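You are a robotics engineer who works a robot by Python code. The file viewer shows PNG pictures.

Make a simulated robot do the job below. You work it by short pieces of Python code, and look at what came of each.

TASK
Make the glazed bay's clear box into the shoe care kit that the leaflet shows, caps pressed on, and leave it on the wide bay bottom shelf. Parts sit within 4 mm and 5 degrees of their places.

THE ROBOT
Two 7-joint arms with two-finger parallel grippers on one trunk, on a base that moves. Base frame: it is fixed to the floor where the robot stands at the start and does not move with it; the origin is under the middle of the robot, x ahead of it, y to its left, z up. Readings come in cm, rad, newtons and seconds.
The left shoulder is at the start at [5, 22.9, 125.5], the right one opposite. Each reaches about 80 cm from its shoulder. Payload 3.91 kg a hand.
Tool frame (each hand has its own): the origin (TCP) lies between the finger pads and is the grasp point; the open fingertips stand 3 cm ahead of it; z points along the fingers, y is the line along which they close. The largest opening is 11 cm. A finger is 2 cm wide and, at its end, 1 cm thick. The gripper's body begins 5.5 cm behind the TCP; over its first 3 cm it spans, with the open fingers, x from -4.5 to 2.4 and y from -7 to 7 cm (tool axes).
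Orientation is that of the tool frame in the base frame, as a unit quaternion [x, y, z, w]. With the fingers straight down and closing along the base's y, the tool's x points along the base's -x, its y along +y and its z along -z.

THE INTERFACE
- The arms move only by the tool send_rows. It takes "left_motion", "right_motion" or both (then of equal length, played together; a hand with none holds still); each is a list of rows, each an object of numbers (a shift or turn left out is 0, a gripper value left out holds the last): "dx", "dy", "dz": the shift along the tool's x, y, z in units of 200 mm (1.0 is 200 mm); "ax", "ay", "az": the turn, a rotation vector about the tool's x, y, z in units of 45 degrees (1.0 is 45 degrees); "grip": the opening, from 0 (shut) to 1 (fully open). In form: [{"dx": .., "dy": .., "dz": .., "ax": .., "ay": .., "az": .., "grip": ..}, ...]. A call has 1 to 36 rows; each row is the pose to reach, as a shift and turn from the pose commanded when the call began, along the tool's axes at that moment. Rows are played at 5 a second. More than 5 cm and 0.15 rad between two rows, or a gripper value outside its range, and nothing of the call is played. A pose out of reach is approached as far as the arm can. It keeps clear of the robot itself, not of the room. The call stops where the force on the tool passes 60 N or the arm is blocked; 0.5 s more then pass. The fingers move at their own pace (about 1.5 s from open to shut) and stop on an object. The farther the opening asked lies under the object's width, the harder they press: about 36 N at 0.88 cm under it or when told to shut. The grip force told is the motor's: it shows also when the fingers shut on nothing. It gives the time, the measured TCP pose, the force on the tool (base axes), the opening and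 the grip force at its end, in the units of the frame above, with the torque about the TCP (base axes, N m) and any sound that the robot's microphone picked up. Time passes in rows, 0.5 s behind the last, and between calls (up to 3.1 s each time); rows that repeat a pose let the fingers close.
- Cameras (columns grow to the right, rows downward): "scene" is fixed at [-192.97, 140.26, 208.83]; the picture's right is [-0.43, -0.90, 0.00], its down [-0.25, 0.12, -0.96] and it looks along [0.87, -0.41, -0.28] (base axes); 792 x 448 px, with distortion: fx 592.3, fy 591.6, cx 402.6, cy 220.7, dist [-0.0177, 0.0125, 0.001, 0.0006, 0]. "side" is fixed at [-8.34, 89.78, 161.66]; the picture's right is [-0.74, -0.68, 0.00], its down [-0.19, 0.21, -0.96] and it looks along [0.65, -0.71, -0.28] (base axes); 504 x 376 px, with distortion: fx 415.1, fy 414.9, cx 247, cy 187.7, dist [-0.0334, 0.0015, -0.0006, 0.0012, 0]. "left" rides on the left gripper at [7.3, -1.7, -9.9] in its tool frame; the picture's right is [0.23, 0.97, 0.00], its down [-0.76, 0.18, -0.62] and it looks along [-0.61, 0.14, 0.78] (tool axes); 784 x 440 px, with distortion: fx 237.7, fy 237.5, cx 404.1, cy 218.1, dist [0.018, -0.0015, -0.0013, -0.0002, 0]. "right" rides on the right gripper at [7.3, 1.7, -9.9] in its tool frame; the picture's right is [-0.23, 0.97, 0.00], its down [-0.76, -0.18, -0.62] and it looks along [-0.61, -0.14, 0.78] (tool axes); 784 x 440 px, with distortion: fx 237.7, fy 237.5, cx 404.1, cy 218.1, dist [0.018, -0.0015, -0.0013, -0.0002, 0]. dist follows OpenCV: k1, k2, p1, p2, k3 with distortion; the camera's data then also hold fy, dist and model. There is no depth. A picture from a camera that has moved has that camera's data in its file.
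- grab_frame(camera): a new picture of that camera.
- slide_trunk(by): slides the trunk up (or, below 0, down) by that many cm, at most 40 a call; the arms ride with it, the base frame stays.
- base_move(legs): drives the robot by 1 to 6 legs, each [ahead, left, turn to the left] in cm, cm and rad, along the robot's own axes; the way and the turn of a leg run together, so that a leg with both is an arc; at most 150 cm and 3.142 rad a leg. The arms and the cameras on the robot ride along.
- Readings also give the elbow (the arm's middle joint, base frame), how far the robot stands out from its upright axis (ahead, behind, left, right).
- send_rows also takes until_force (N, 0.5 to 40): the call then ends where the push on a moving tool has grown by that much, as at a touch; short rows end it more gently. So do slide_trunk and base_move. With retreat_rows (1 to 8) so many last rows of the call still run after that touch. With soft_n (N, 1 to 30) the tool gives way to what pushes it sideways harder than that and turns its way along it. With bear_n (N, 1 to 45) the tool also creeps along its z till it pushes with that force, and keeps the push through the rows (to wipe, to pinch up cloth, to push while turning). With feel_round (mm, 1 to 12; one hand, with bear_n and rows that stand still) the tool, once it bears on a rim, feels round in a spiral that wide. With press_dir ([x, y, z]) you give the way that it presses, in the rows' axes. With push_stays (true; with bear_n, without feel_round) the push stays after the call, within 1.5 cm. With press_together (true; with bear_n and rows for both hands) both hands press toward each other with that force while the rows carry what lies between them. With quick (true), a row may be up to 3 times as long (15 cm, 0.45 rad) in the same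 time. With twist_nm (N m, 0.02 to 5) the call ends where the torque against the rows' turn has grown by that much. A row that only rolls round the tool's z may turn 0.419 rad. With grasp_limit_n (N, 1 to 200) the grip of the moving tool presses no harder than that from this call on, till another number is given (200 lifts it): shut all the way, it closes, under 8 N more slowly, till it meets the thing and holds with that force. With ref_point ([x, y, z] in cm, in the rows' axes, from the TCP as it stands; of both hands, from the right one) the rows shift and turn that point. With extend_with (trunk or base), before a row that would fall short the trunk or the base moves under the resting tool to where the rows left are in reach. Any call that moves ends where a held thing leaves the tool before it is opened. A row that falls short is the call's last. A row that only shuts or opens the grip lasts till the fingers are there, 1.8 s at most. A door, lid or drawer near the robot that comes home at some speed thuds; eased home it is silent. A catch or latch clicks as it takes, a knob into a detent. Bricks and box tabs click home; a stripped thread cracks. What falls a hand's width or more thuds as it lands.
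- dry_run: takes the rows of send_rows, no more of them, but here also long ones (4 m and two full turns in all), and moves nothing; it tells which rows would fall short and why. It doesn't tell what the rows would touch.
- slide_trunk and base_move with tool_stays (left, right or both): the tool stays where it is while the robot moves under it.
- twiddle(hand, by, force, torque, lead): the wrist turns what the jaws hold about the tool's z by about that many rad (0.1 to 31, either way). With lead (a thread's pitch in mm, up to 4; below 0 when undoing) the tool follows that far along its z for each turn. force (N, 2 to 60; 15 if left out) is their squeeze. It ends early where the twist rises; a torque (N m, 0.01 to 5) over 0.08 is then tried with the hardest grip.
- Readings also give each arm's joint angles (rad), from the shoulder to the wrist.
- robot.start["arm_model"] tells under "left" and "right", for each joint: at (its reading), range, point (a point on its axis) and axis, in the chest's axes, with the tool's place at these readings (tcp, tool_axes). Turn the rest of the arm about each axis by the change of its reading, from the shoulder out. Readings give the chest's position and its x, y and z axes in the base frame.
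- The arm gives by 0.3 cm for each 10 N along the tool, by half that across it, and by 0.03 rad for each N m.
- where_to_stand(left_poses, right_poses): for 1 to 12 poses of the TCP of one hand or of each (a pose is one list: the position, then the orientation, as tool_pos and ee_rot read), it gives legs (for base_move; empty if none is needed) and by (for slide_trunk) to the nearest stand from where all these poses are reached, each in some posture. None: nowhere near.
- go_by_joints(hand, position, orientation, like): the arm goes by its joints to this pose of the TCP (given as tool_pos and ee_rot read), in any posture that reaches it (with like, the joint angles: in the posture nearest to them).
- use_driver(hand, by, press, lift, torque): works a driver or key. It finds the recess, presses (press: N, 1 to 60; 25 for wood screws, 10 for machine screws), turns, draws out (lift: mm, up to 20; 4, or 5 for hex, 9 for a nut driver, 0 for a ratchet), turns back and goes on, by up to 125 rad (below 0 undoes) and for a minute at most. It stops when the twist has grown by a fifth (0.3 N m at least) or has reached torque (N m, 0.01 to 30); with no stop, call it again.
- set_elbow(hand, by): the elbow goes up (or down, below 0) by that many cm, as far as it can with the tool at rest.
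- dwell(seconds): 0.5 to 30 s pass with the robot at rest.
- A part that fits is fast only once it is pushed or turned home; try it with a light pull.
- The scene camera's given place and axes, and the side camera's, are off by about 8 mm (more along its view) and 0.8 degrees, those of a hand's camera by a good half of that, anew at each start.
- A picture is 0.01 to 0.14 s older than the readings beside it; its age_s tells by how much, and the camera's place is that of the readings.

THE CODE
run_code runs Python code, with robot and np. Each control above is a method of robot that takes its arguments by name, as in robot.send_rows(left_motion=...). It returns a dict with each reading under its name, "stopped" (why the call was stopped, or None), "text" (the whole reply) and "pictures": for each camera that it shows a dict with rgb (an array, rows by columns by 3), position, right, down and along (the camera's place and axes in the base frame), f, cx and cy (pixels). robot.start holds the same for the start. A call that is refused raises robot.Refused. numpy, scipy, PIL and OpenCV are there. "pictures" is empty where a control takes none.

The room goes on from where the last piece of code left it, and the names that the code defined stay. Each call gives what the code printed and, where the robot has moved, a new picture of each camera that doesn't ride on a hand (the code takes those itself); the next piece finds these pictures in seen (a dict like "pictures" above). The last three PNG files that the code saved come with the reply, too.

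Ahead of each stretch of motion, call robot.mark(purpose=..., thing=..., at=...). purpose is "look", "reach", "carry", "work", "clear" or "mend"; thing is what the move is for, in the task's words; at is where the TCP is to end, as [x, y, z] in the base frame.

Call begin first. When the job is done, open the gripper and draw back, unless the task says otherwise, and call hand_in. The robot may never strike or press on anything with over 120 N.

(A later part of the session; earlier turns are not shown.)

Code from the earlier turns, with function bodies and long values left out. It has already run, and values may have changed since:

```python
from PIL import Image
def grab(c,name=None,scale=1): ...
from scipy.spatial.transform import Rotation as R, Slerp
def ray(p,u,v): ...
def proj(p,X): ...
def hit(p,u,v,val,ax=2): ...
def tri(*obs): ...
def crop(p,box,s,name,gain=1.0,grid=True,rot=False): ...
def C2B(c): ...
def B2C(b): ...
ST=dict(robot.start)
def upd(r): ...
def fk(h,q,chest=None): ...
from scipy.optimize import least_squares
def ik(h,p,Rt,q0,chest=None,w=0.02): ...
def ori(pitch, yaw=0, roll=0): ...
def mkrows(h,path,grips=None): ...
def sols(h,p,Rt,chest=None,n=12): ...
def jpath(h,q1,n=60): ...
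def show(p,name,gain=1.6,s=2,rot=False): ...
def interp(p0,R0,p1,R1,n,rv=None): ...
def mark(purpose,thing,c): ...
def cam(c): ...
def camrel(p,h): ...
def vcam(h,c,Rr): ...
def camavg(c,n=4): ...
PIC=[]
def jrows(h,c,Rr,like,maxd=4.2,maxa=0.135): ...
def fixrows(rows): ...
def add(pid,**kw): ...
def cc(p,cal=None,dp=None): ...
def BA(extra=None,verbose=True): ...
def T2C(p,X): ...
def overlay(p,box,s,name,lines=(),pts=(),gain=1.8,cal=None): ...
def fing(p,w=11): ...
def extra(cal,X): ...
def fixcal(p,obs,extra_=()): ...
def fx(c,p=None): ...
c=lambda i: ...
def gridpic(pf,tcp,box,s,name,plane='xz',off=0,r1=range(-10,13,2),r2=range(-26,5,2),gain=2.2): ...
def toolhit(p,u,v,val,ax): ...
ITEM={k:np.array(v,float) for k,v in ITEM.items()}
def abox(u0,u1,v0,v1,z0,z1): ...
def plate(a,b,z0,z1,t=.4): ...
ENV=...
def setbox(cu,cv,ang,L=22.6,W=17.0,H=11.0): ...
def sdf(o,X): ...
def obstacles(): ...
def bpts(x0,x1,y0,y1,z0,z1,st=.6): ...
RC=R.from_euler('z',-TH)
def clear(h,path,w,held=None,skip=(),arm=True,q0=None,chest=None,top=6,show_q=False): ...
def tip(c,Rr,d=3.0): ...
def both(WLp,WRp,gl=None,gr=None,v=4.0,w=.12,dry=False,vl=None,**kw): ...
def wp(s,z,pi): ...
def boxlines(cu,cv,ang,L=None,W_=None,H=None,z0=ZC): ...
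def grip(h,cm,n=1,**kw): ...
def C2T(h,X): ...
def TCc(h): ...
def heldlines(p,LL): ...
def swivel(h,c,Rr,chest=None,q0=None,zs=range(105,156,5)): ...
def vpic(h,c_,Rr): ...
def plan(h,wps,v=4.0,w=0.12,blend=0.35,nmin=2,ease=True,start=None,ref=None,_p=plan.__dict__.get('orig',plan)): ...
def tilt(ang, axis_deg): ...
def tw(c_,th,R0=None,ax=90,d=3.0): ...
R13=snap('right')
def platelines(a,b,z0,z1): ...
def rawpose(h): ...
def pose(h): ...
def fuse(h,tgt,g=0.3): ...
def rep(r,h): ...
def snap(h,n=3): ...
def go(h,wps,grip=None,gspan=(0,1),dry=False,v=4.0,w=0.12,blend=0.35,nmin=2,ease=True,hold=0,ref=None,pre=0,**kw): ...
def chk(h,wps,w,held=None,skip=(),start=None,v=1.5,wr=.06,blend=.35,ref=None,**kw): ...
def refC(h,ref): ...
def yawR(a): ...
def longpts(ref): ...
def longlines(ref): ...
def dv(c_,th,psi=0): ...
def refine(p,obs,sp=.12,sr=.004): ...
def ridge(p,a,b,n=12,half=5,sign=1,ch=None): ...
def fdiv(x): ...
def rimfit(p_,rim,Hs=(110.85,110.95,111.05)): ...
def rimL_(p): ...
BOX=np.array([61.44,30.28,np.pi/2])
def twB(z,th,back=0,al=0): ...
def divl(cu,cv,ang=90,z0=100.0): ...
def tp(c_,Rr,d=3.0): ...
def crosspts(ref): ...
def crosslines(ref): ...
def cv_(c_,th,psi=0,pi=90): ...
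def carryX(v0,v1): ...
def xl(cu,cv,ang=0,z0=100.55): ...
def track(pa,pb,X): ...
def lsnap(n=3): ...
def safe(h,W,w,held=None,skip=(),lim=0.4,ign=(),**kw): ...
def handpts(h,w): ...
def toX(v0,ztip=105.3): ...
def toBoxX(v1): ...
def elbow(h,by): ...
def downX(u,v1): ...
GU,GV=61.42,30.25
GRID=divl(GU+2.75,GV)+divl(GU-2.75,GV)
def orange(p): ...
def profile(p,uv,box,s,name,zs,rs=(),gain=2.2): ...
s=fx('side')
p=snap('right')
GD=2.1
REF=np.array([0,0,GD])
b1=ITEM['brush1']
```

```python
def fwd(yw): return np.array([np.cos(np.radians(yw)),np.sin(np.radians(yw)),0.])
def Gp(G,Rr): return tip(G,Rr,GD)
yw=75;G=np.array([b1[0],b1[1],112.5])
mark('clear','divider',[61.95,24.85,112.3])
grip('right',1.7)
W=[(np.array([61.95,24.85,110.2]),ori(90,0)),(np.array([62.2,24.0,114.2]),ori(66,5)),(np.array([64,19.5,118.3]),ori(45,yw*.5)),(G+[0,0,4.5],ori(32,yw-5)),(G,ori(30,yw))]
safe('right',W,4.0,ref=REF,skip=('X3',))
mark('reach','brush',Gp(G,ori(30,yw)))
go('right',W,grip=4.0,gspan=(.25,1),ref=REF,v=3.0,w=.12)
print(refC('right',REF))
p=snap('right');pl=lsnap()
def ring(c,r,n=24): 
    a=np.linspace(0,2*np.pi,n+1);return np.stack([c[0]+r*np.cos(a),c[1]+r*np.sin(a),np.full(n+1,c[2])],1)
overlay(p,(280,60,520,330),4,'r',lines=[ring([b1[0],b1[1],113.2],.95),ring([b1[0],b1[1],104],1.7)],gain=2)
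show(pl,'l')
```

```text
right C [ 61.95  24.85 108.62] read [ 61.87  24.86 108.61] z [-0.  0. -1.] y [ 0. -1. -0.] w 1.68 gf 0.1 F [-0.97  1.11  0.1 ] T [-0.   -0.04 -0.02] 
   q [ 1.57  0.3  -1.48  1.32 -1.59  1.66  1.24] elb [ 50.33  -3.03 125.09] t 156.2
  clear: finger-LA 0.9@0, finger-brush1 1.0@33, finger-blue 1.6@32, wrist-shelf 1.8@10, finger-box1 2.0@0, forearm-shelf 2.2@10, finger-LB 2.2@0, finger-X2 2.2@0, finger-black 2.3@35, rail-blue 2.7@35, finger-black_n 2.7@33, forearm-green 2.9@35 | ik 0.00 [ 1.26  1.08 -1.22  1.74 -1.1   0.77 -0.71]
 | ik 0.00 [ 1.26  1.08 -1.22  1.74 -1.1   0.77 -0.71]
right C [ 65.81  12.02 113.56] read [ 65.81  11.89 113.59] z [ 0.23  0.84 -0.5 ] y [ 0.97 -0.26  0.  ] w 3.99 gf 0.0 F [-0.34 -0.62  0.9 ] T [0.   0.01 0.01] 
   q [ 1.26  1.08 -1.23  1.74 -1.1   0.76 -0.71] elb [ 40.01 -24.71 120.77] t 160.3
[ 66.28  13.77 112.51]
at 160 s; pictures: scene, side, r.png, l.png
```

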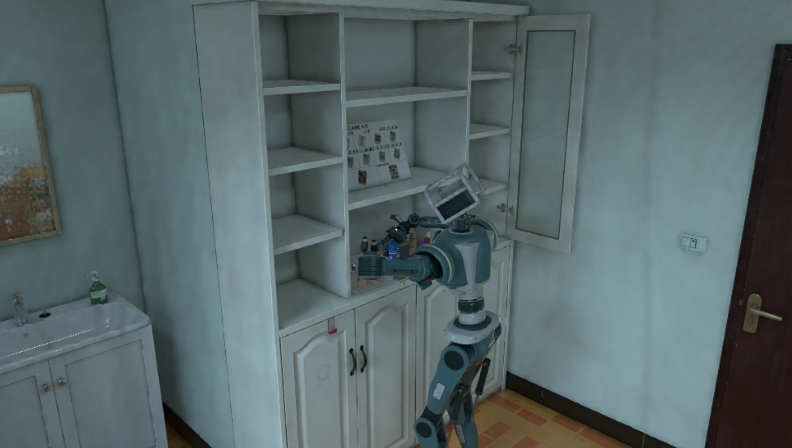

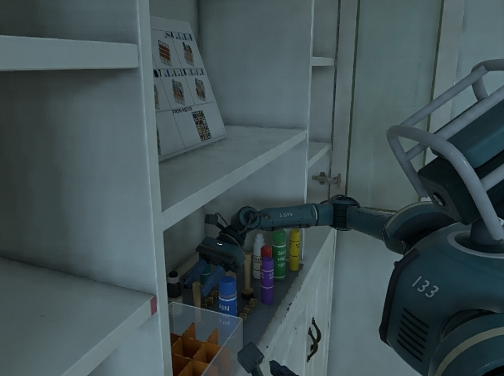

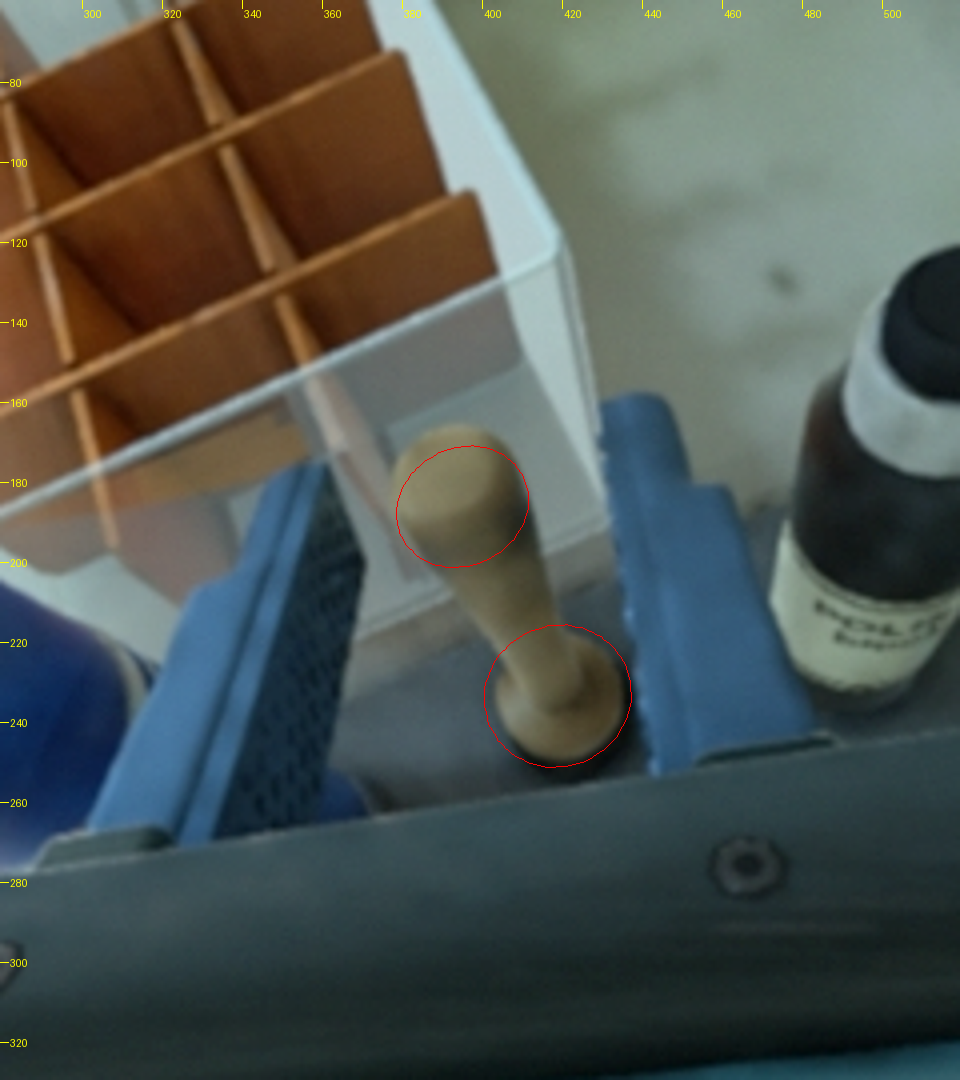

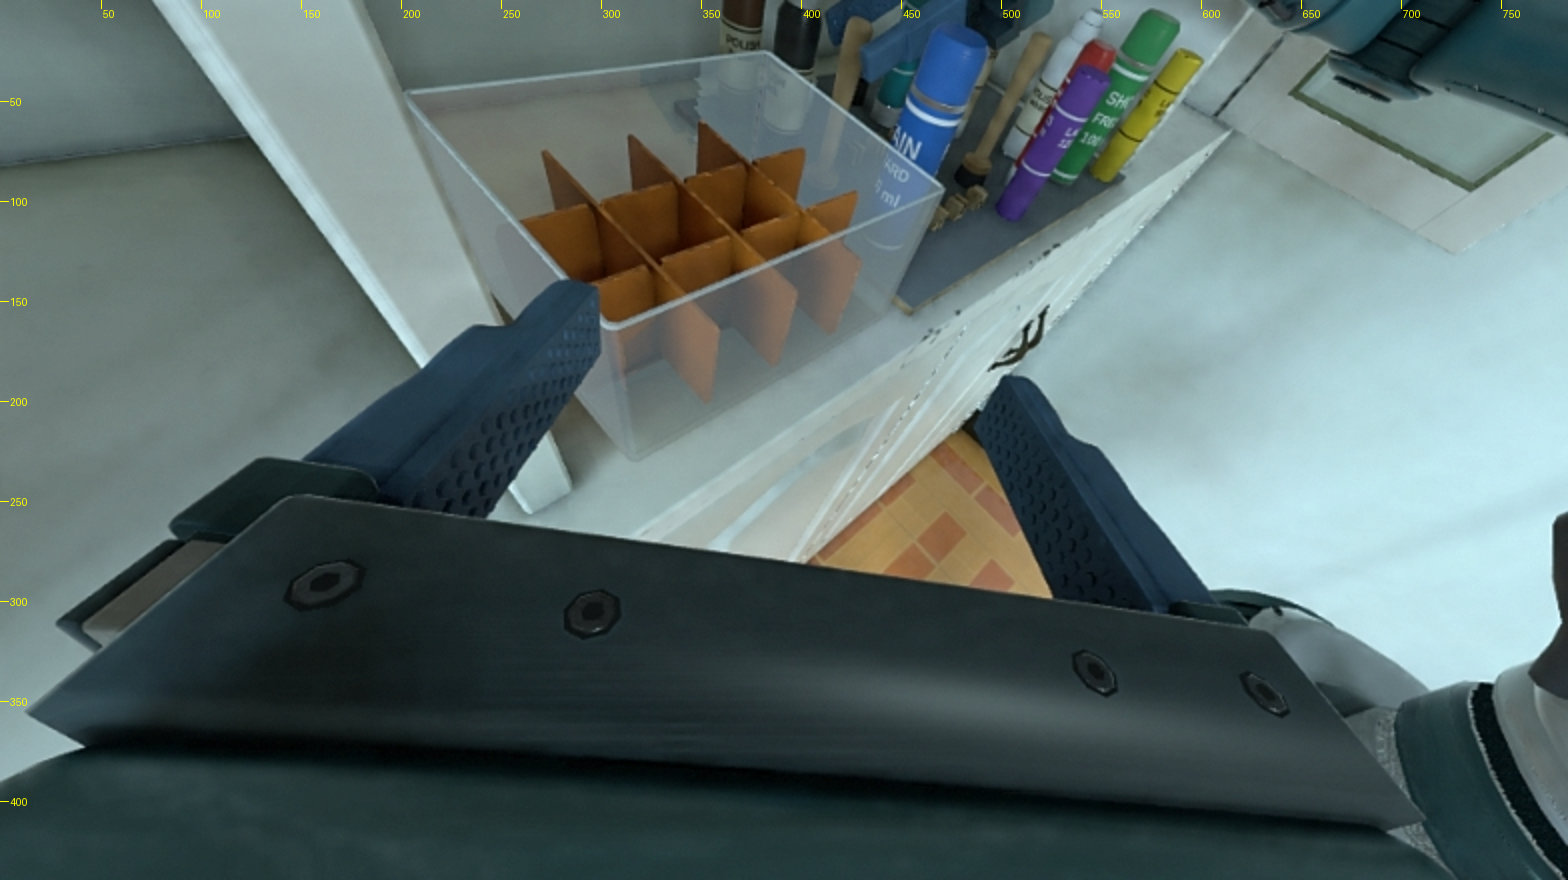

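```python
grip('right',0,grasp_limit_n=22)
p=snap('right');pl=lsnap()
g=refC('right',REF)
overlay(p,(340,130,470,280),7,'r',lines=[ring([g[0],g[1],113.2],.95),ring([g[0],g[1],103.5],1.6)],gain=2)
def cyl_sil(p,c,z0,z1,r0,r1=None):
    r1=r0 if r1 is None else r1
    e=np.array(c[:2])-cc(p)['position'][:2];D=np.linalg.norm(e);e/=D;n=np.array([-e[1],e[0]]);out=[]
    for sg in(1,-1):
        f=lambda r:np.array(c[:2])+sg*n*r*np.sqrt(1-(r/D)**2)-e*r*r/D
        out.append(np.array([[*f(r0),z0],[*f(r1),z1]]))
    return out
overlay(pl,(380,0,470,110),8,'l',lines=cyl_sil(pl,g,104,113.3,.6,.95)+[ring([g[0],g[1],100.55],1.7)],gain=2)
```

```text
right C [ 65.81  12.02 113.56] read [ 65.81  11.89 113.6 ] z [ 0.23  0.84 -0.5 ] y [ 0.97 -0.26  0.  ] w 1.74 gf 19.3 F [-0.13 -0.06  0.3 ] T [0. 0. 0.] 
   q [ 1.26  1.08 -1.23  1.74 -1.1   0.76 -0.71] elb [ 40.01 -24.71 120.77] t 161.6
at 162 s; pictures: scene, side, r.png, l.png
```

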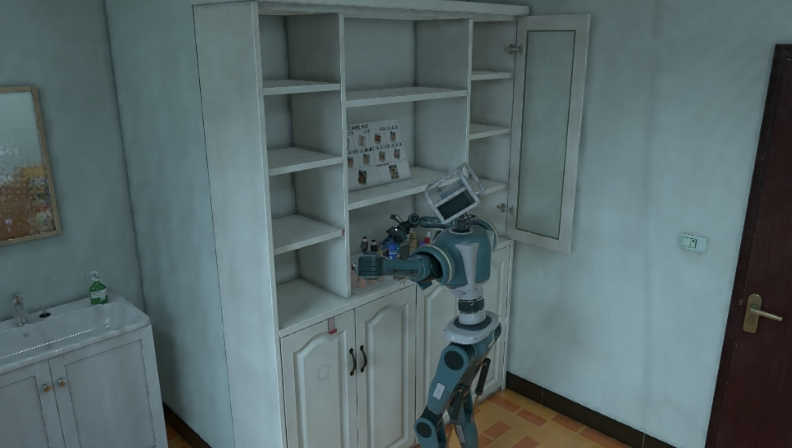

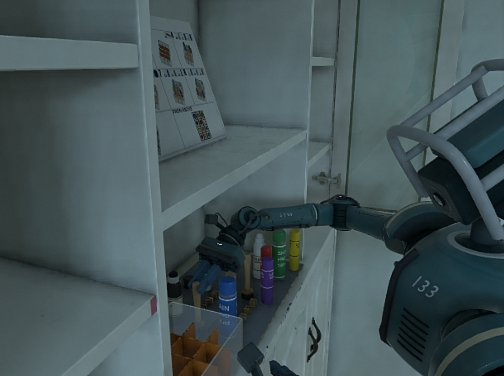

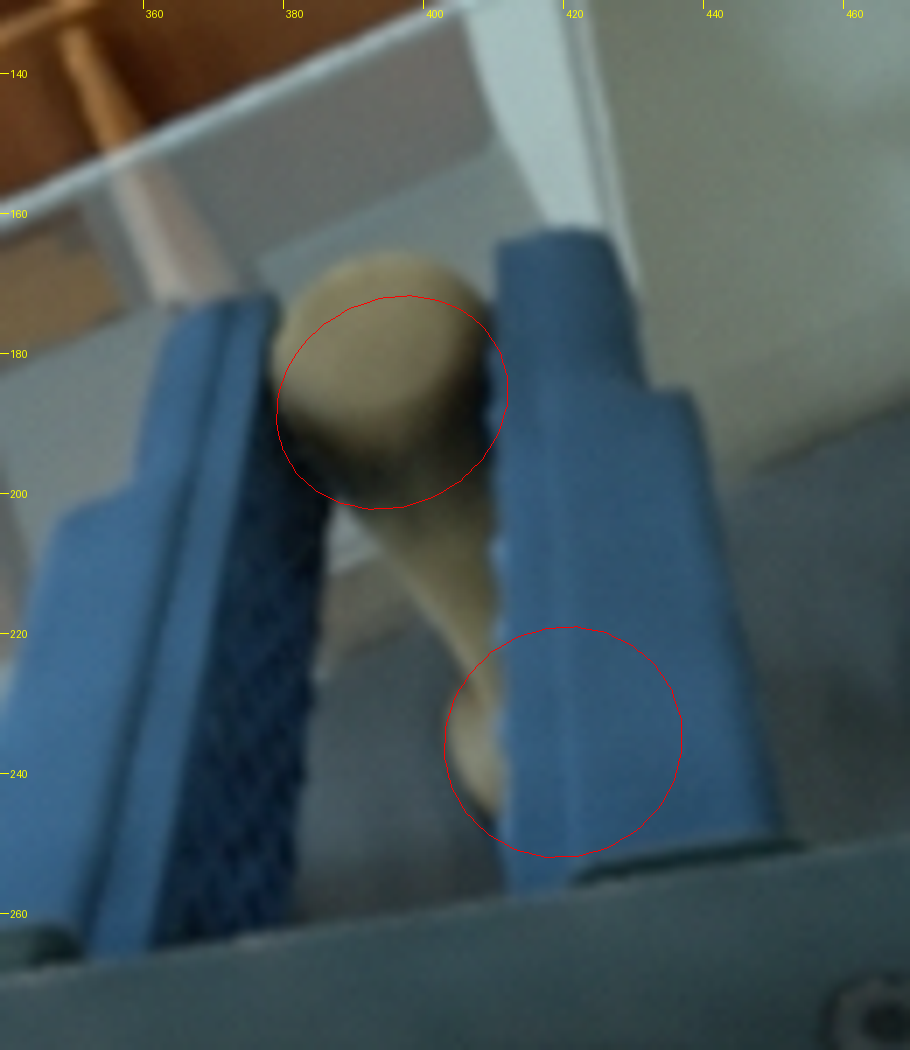

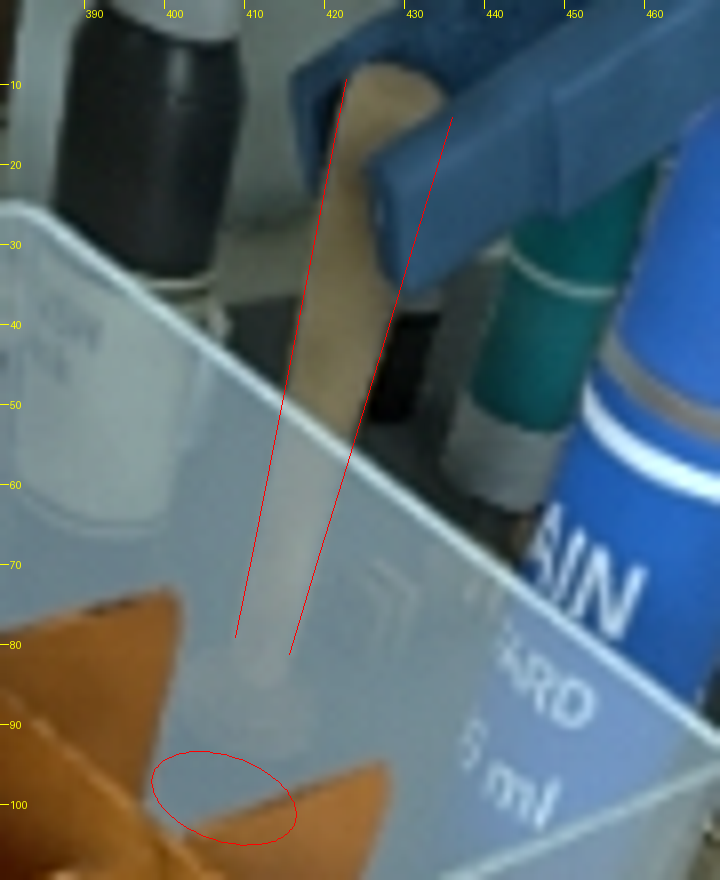

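```python
CU={'front':55.98,'mid':61.48,'back':66.98};CV={1:38.45,2:32.95,3:27.45,4:21.95}
HELD={}
def take(name,uv,z0=100.55):
    u,v=uv;t,r_=ITEM[name][2:]
    if name.startswith('brush'): prof=[(z0,1.7),(z0+1.5,1.7),(z0+3,1.7)]+[(z,.95) for z in np.linspace(z0+4,t,8)]
    elif name in('white','black','brown'): prof=[(z,1.8) for z in np.linspace(z0,110.6,10)]+[(z,1.3) for z in (112,113,t)]
    else: prof=[(z,r_) for z in np.linspace(z0,t,12)]
    X=np.concatenate([ring([u,v,z],r,16) for z,r in prof])
    HELD.update(name=name,pts=np.array([C2T('right',x) for x in X]),B=C2T('right',[u,v,z0]),T=C2T('right',[u,v,t]),L=t-z0,r=r_,R0=pose('right')[1])
    del ITEM[name]
def csafe(W,lim=.35,ign=(),skip=(),**kw): safe('right',W,ST['right_width'],held=HELD['pts'],ref=HELD['B'],lim=lim,ign=('held-mat','held-counter')+tuple(ign),skip=skip,**kw)
uv=g[:2]+.3*fwd(75)[:2]
take('brush1',uv)
c=np.array([CU['mid'],CV[1]])
A=lambda uv,z:np.array([uv[0],uv[1],z],float)
W=[(A(uv,108.5),ori(29,75)),(A(uv+[-.2,1.2],112.6),ori(19,75)),(A([64.3,23],112.2),ori(19,75)),(A(c+[0.1,-.3],109.6),ori(29,75)),(A(c,106),ori(30,75)),(A(c,101.0),ori(30,75))]
csafe(W)
go('right',W,ref=HELD['B'],v=3,dry=True)
```

```text
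clear: held-LA 0.7@26, held-mat 0.8@0, held-X1 0.8@26, held-counter 1.0@31, held-box1 1.0@12, held-box3 1.0@28, held-LB 1.0@28, cam-shelf 1.1@9, finger-box3 2.3@31, finger-blue 2.9@0, held-X2 3.1@20, held-box2 3.1@10 | ik 0.00 [ 1.5   0.49 -1.53  1.67 -1.78  0.54  0.17]
 | ik 0.00 [ 1.5   0.49 -1.53  1.67 -1.78  0.54  0.17]
17 every row is in reach
at 162 s; pictures: scene, side
```

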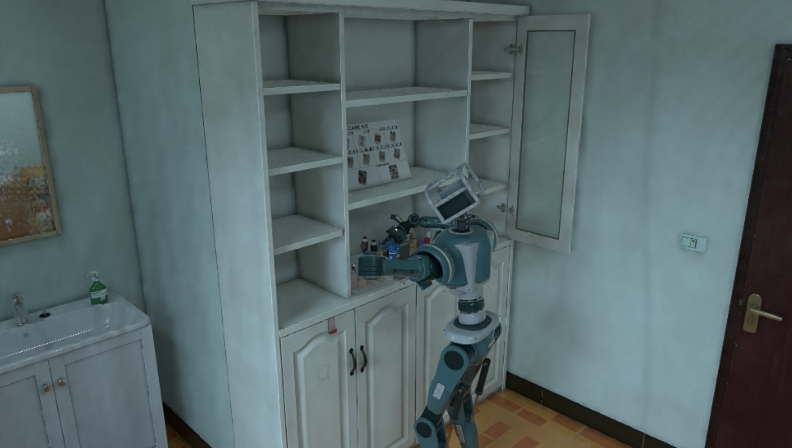

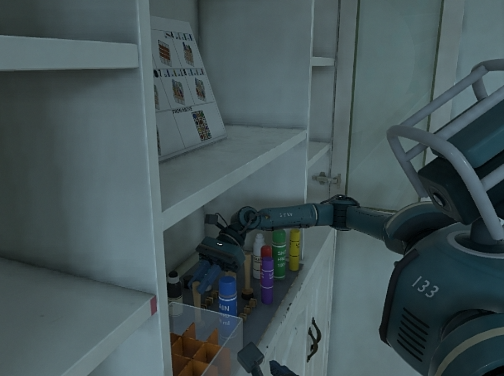

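```python
W=[(A(uv,108.8),ori(28,75)),(A(uv+[-.1,.6],112.8),ori(18,75)),(A([64.3,23],112.3),ori(18,75)),(A(c+[0.1,-.3],109.9),ori(29,75)),(A(c,108.0),ori(30,75))]
csafe(W)
def tcpB(B,Rr): return np.array(B)-(RC*Rr).apply(HELD['B'])
mark('carry','brush',tcpB(A(c,100.05),ori(30,75)))
go('right',W,ref=HELD['B'],v=2.2,w=.08)
p=snap('right');pl=lsnap()
Bc=refC('right',HELD['B']);Tc=refC('right',HELD['T']);print(Bc,Tc)
def gridl(z=107.35):
    L=[np.array([[u,19.4,z],[u,41.0,z]]) for u in(58.73,64.23)]+[np.array([[53.4,v,z],[69.5,v,z]]) for v in(24.7,30.2,35.7)]
    return [(l,(0,255,0)) for l in L]
overlay(p,(300,110,520,330),4.5,'r',lines=[ring(Tc-[0,0,.15],.95),ring(Bc+[0,0,2.7],1.6)]+gridl(),gain=2)
overlay(pl,(200,0,420,200),4.5,'l',lines=cyl_sil(pl,Bc,Bc[2],Bc[2]+2.5,1.7)+[ring(Bc,1.7)]+gridl(),gain=2)
```

```text
clear: held-mat 0.8@0, held-LA 0.8@27, held-box3 1.0@27, held-X1 1.1@27, held-LB 1.1@27, cam-shelf 1.2@9, held-box1 1.2@13, held-counter 1.3@0, finger-blue 2.9@0, rail-blue 3.1@0, held-box2 3.1@11, wrist-shelf 3.3@24 | ik 0.00 [ 1.63  0.48 -1.47  1.66 -1.64  0.65  0.15]
 | ik 0.00 [ 1.63  0.48 -1.47  1.66 -1.64  0.65  0.15]
right C [ 60.89  36.43 121.  ] read [ 60.77  36.52 120.98] z [ 0.23  0.84 -0.5 ] y [ 0.97 -0.26  0.  ] w 1.74 gf 19.2 F [-0.23 -0.34 -0.1 ] T [-0.05 -0.04  0.  ] 
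   q [ 1.67  0.48 -1.51  1.66 -1.62  0.63  0.16] elb [ 49.38  -8.29 127.54] t 166.0
[ 61.44  38.48 107.99] [ 61.44  38.47 120.8 ]
at 166 s; pictures: scene, side, r.png, l.png
```

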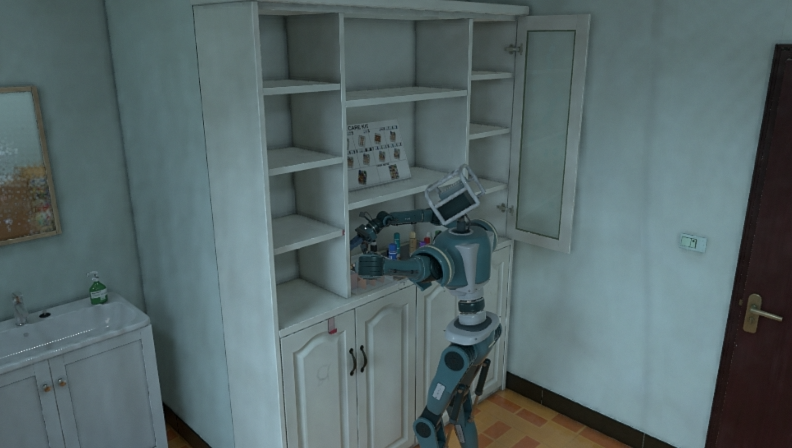

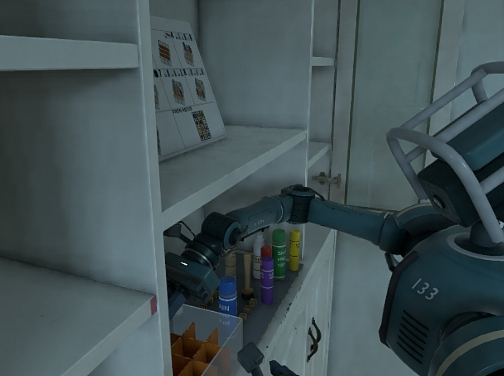

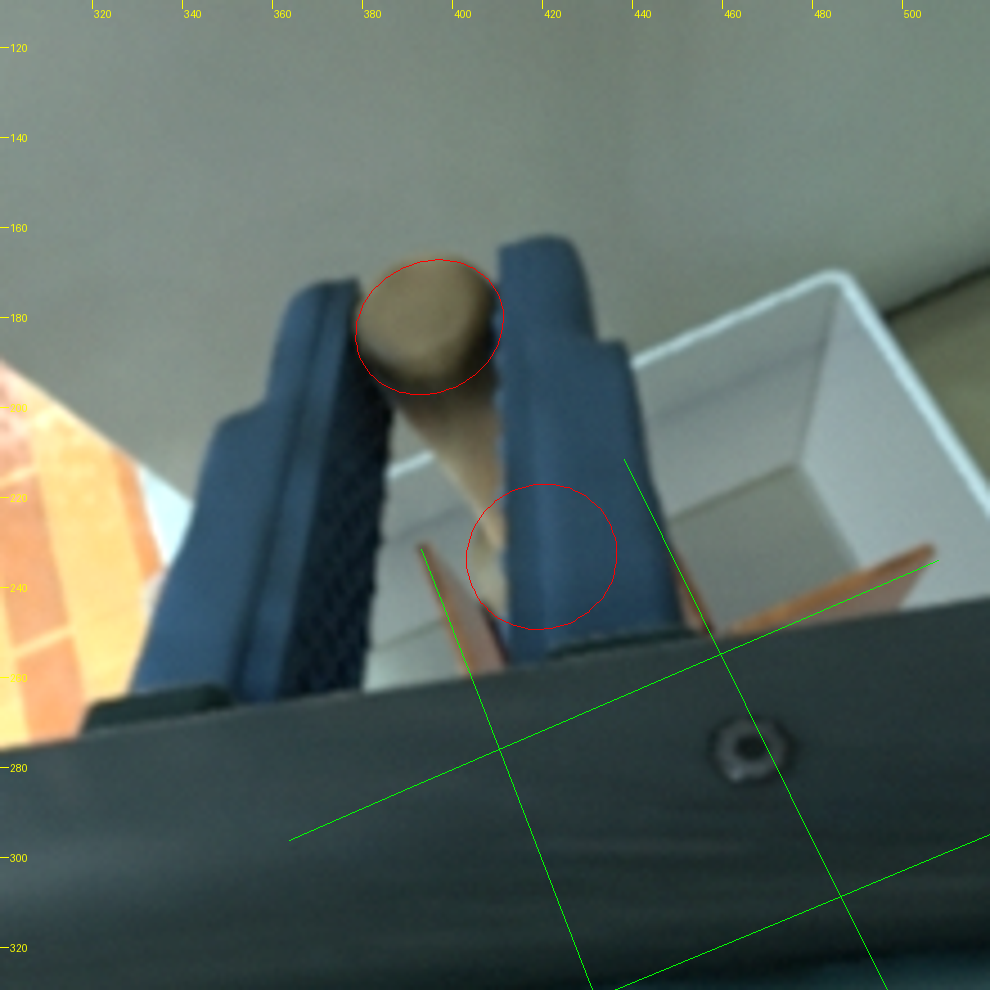

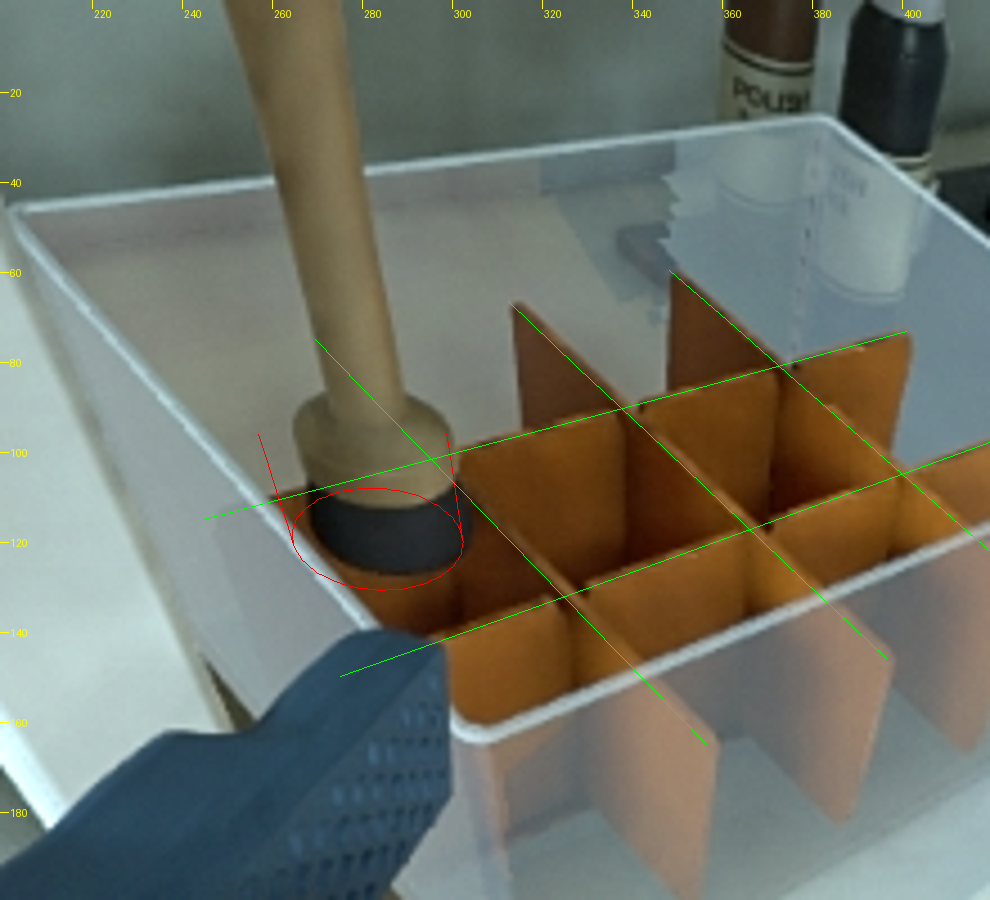

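```python
c2=c+[0,.05]
go('right',[(A(c2,104),ori(30,75)),(A(c2,99.8),ori(30,75))],ref=HELD['B'],v=.5,ease=False,until_force=2.5)
p=snap('right');pl=lsnap()
Bc=refC('right',HELD['B']);Tc=refC('right',HELD['T']);print(Bc,Tc)
overlay(p,(280,80,540,300),4,'r',lines=[ring(Tc-[0,0,.15],.95),ring(Bc+[0,0,2.7],1.6)]+gridl(),gain=2)
overlay(pl,(200,0,420,240),4,'l',lines=cyl_sil(pl,Bc,Bc[2]+3.5,Tc[2],.6,.95)+[ring(Bc,1.7)]+gridl(),gain=2)
```

```text
right C [ 60.96  36.43 113.1 ] read [ 60.99  36.41 113.09] z [ 0.23  0.84 -0.5 ] y [ 0.97 -0.26  0.  ] w 1.74 gf 19.3 F [-0.19  0.07  1.  ] T [ 0.02 -0.02 -0.01] 
   q [ 1.52  0.48 -1.57  1.67 -1.79  0.51  0.2 ] elb [ 49.89  -8.62 123.26] t 170.2
  >> stopped in row 17 (right hand): the force on the tool changed by as much as was asked; the commanded pose now lies on the row's line, as far along as the tool got
[ 61.5   38.48 100.09] [ 61.51  38.47 112.9 ]
at 170 s; pictures: scene, side, r.png, l.png
```

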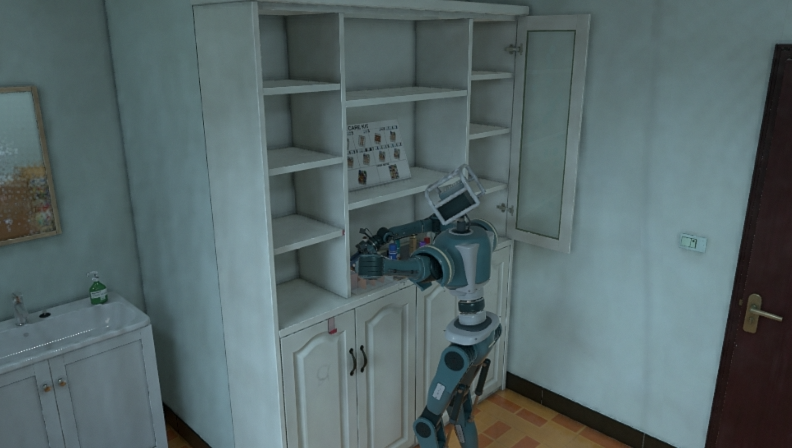

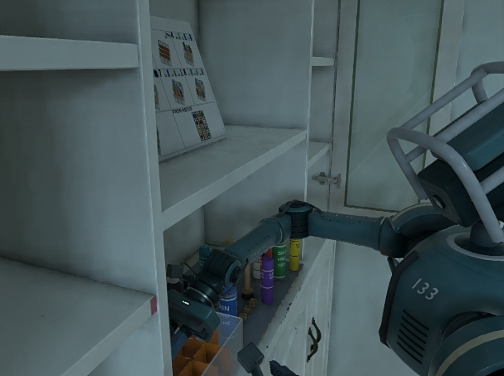

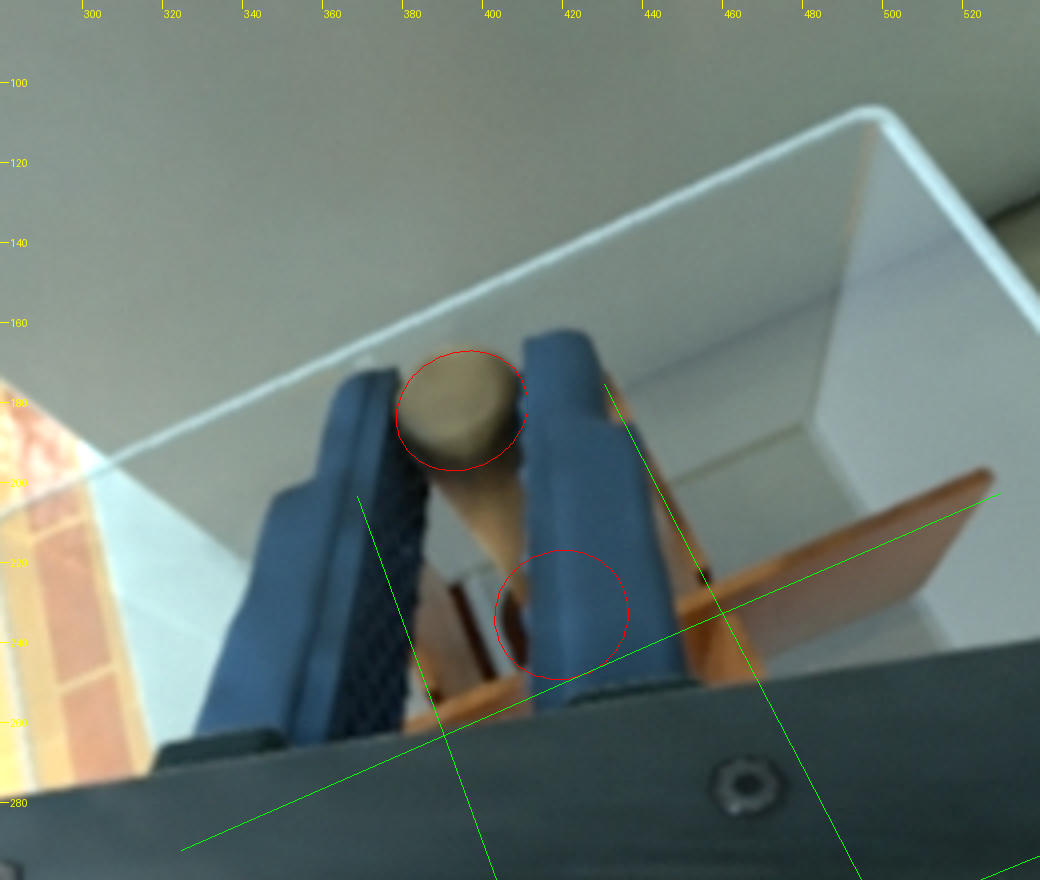

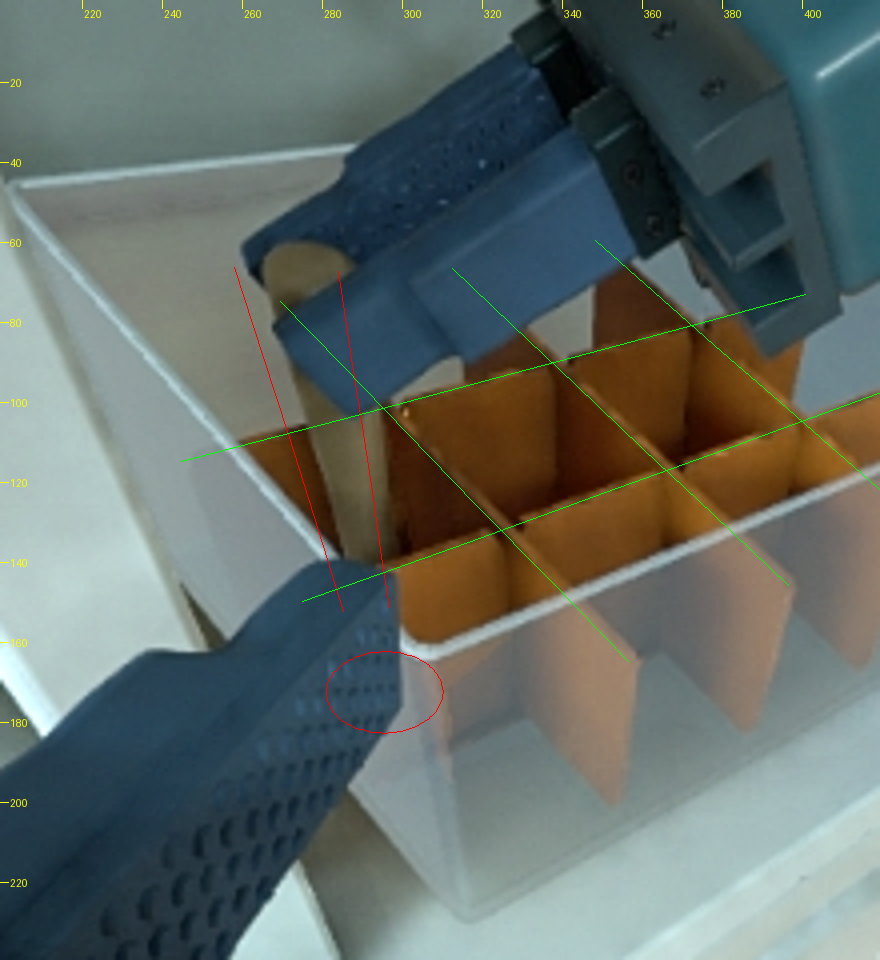

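```python
print(BOX,GRID)
cp=cc(p)
print('rim corner',hit(cp,497.5,106.5,110.9),'rim mid',hit(cp,400,152.5,110.9),hit(cp,300,197.5,110.9),hit(cp,535,152,110.9))
print('X1 end',hit(cp,526.5,197,107.35),hit(cp,456,228,107.35),hit(cp,390,257,107.35),'LA',hit(cp,445,200,107.35))
overlay(p,(200,60,620,300),3,'r',lines=list(boxlines(*BOX,22.1,16.57))+gridl(),gain=2)
overlay(pl,(180,0,500,240),4,'l',lines=list(boxlines(*BOX,22.1,16.57))+gridl(),gain=2)
```

```text
[61.44 30.28  1.57] [array([[ 64.17,  19.45, 100.  ],
       [ 64.17,  41.05, 100.  ],
       [ 64.17,  41.05, 107.55],
       [ 64.17,  19.45, 107.55],
       [ 64.17,  19.45, 100.  ]]), array([[ 64.17,  24.78, 107.55],
       [ 64.17,  24.78, 103.78]]), array([[ 64.17,  30.25, 107.55],
       [ 64.17,  30.25, 103.78]]), array([[ 64.17,  35.72, 107.55],
       [ 64.17,  35.72, 103.78]]), array([[ 58.67,  19.45, 100.  ],
       [ 58.67,  41.05, 100.  ],
       [ 58.67,  41.05, 107.55],
       [ 58.67,  19.45, 107.55],
       [ 58.67,  19.45, 100.  ]]), array([[ 58.67,  24.78, 107.55],
       [ 58.67,  24.78, 103.78]]), array([[ 58.67,  30.25, 107.55],
       [ 58.67,  30.25, 103.78]]), array([[ 58.67,  35.72, 107.55],
       [ 58.67,  35.72, 103.78]])]
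rim corner [ 69.72  41.64 110.9 ] rim mid [ 62.59  41.59 110.9 ] [ 54.97  41.65 110.9 ] [ 69.83  37.47 110.9 ]
X1 end [ 69.55  36.17 107.35] [ 64.12  36.16 107.35] [ 58.85  36.15 107.35] LA [ 64.35  38.54 107.35]
at 170 s; pictures: r.png, l.png
```

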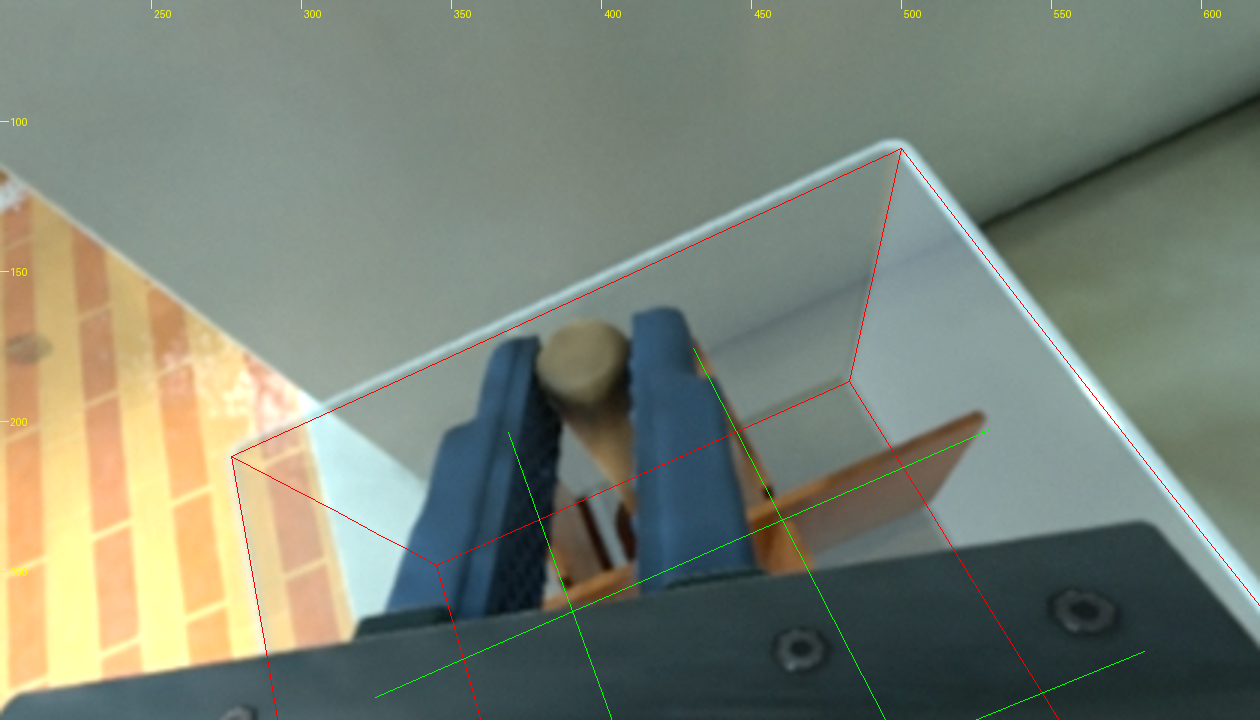

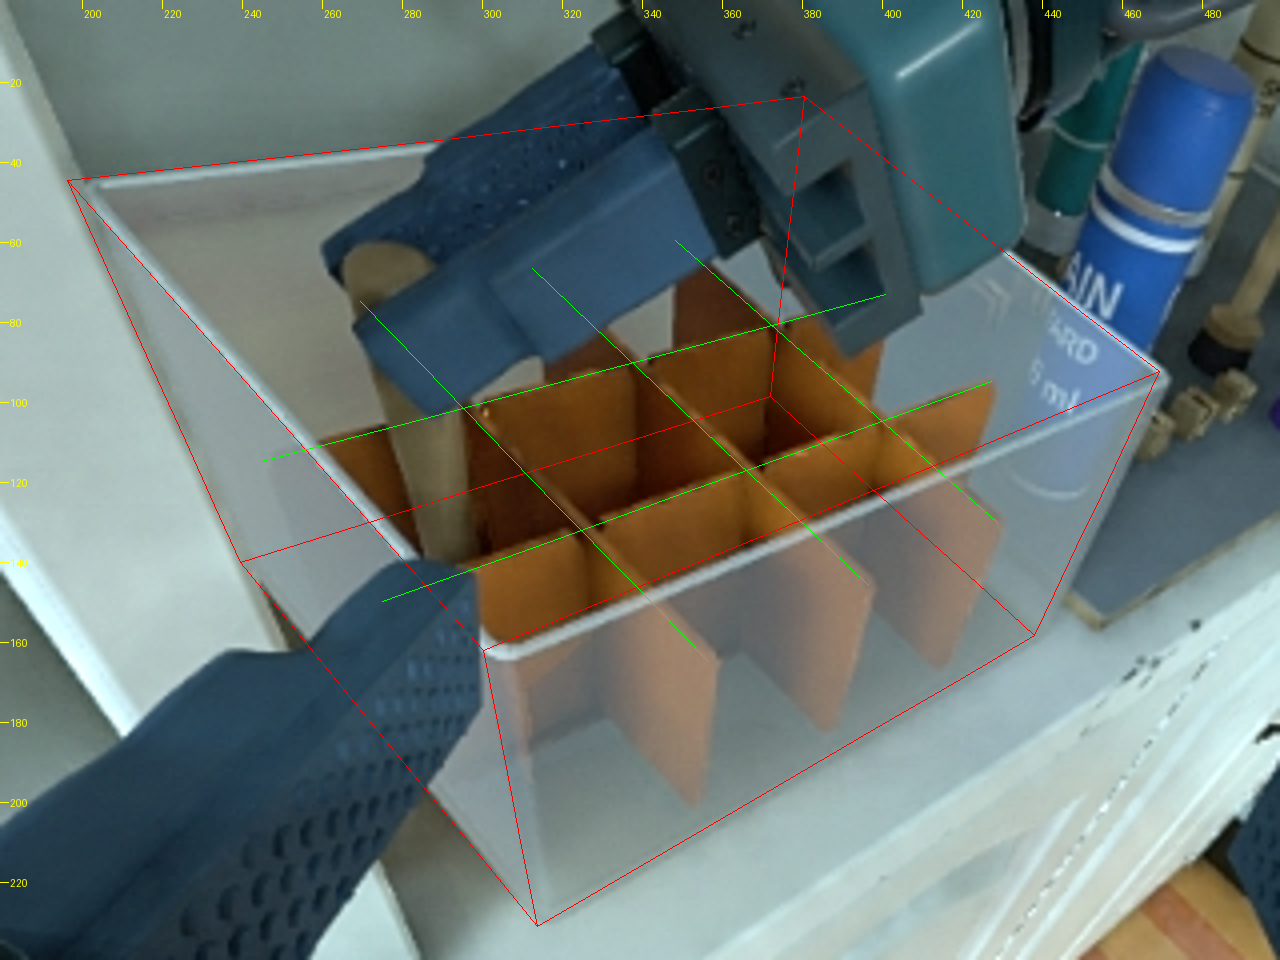

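```python
BC=np.array([61.48,30.2]);HU,HV,ZR=16.57/2,22.1/2,110.9
RIM={'back':([BC[0]+HU,BC[1]-HV,ZR],[BC[0]+HU,BC[1]+HV,ZR]),'front':([BC[0]-HU,BC[1]-HV,ZR],[BC[0]-HU,BC[1]+HV,ZR]),
     'left':([BC[0]-HU,BC[1]+HV,ZR],[BC[0]+HU,BC[1]+HV,ZR]),'right':([BC[0]-HU,BC[1]-HV,ZR],[BC[0]+HU,BC[1]-HV,ZR])}
RIM={k:np.array(v) for k,v in RIM.items()}
def rimpts(p,segs,half=7,n=8):
    c_=cc(p);out=[]
    for k,s0,s1 in segs:
        a,b=RIM[k];uv=proj(c_,[a+(b-a)*s0,a+(b-a)*s1])
        out+= [(k,x) for x in ridge(p,uv[0],uv[1],n,half,ch=p['rgb'].astype(np.float32).min(2))]
    return out
def lres(c_,a,b,x):
    o,d=ray(c_,*x);n=np.cross(a-o,b-o);n/=np.linalg.norm(n);return float(n@d/np.linalg.norm(d))*c_['f']
def moved(c_,x):
    d=dict(c_);d['position']=c_['position']+x[:3];d['right'],d['down'],d['along']=R.from_rotvec(x[3:6]).apply([c_['right'],c_['down'],c_['along']]);return d
def camfit(p,pts,extra=(),sp=.3,sr=.01):
    c_=cc(p)
    f=lambda x:np.r_[[lres(moved(c_,x),*RIM[k],uv)/.4 for k,uv in pts],np.concatenate([(proj(moved(c_,x),X)[0]-uv)/.7 for X,uv in extra]) if extra else [],x[:3]/sp,x[3:]/sr]
    s=least_squares(f,np.zeros(6),loss='soft_l1');r_=f(s.x)[:len(pts)]*.4
    print('camfit',s.x[:3],np.degrees(s.x[3:]),'rms px %.2f max %.2f'%(r_.std(),abs(r_).max()));return moved(c_,s.x)
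def ov(p,c_,box,s,name,lines=(),pts=(),gain=2):
    from PIL import ImageDraw
    crop(p,box,s,name,gain);im=Image.open(name+'.png');d=ImageDraw.Draw(im)
    f=lambda X:[tuple(x) for x in (proj(c_,X)-box[:2]+.5)*s]
    for L in lines:
        col=(255,0,0)
        if isinstance(L,tuple): L,col=L
        L=np.array(L,float);L=np.concatenate([np.linspace(L[i],L[i+1],6) for i in range(len(L)-1)]);d.line(f(L),fill=col,width=1)
    for k,uv in pts:
        x,y=(np.array(uv)-box[:2]+.5)*s;d.ellipse([x-2,y-2,x+2,y+2],outline=(255,0,255))
    im.save(name+'.png')
pts=rimpts(pl,[('back',.66,.95),('front',.05,.95),('left',.3,.92),('right',.05,.35)])
LC=camfit(pl,pts)
ov(pl,LC,(180,0,500,240),4,'l',lines=list(RIM.values())+gridl()+cyl_sil(pl,[CU['mid'],CV[1]],103.6,112.8,.6,.92),pts=pts)
for z,(xl,xr,y) in {111:(266,287.5,68),106:(283.5,296.5,130)}.items(): print(hit(LC,(xl+xr)/2,y,61.5,ax=0))
```

```text
camfit [ 0.44  0.02 -0.1 ] [-0.16 -0.01 -0.  ] rms px 0.82 max 4.70
[ 61.5   38.24 112.92]
[ 61.5   38.24 106.79]
at 170 s; pictures: l.png
```

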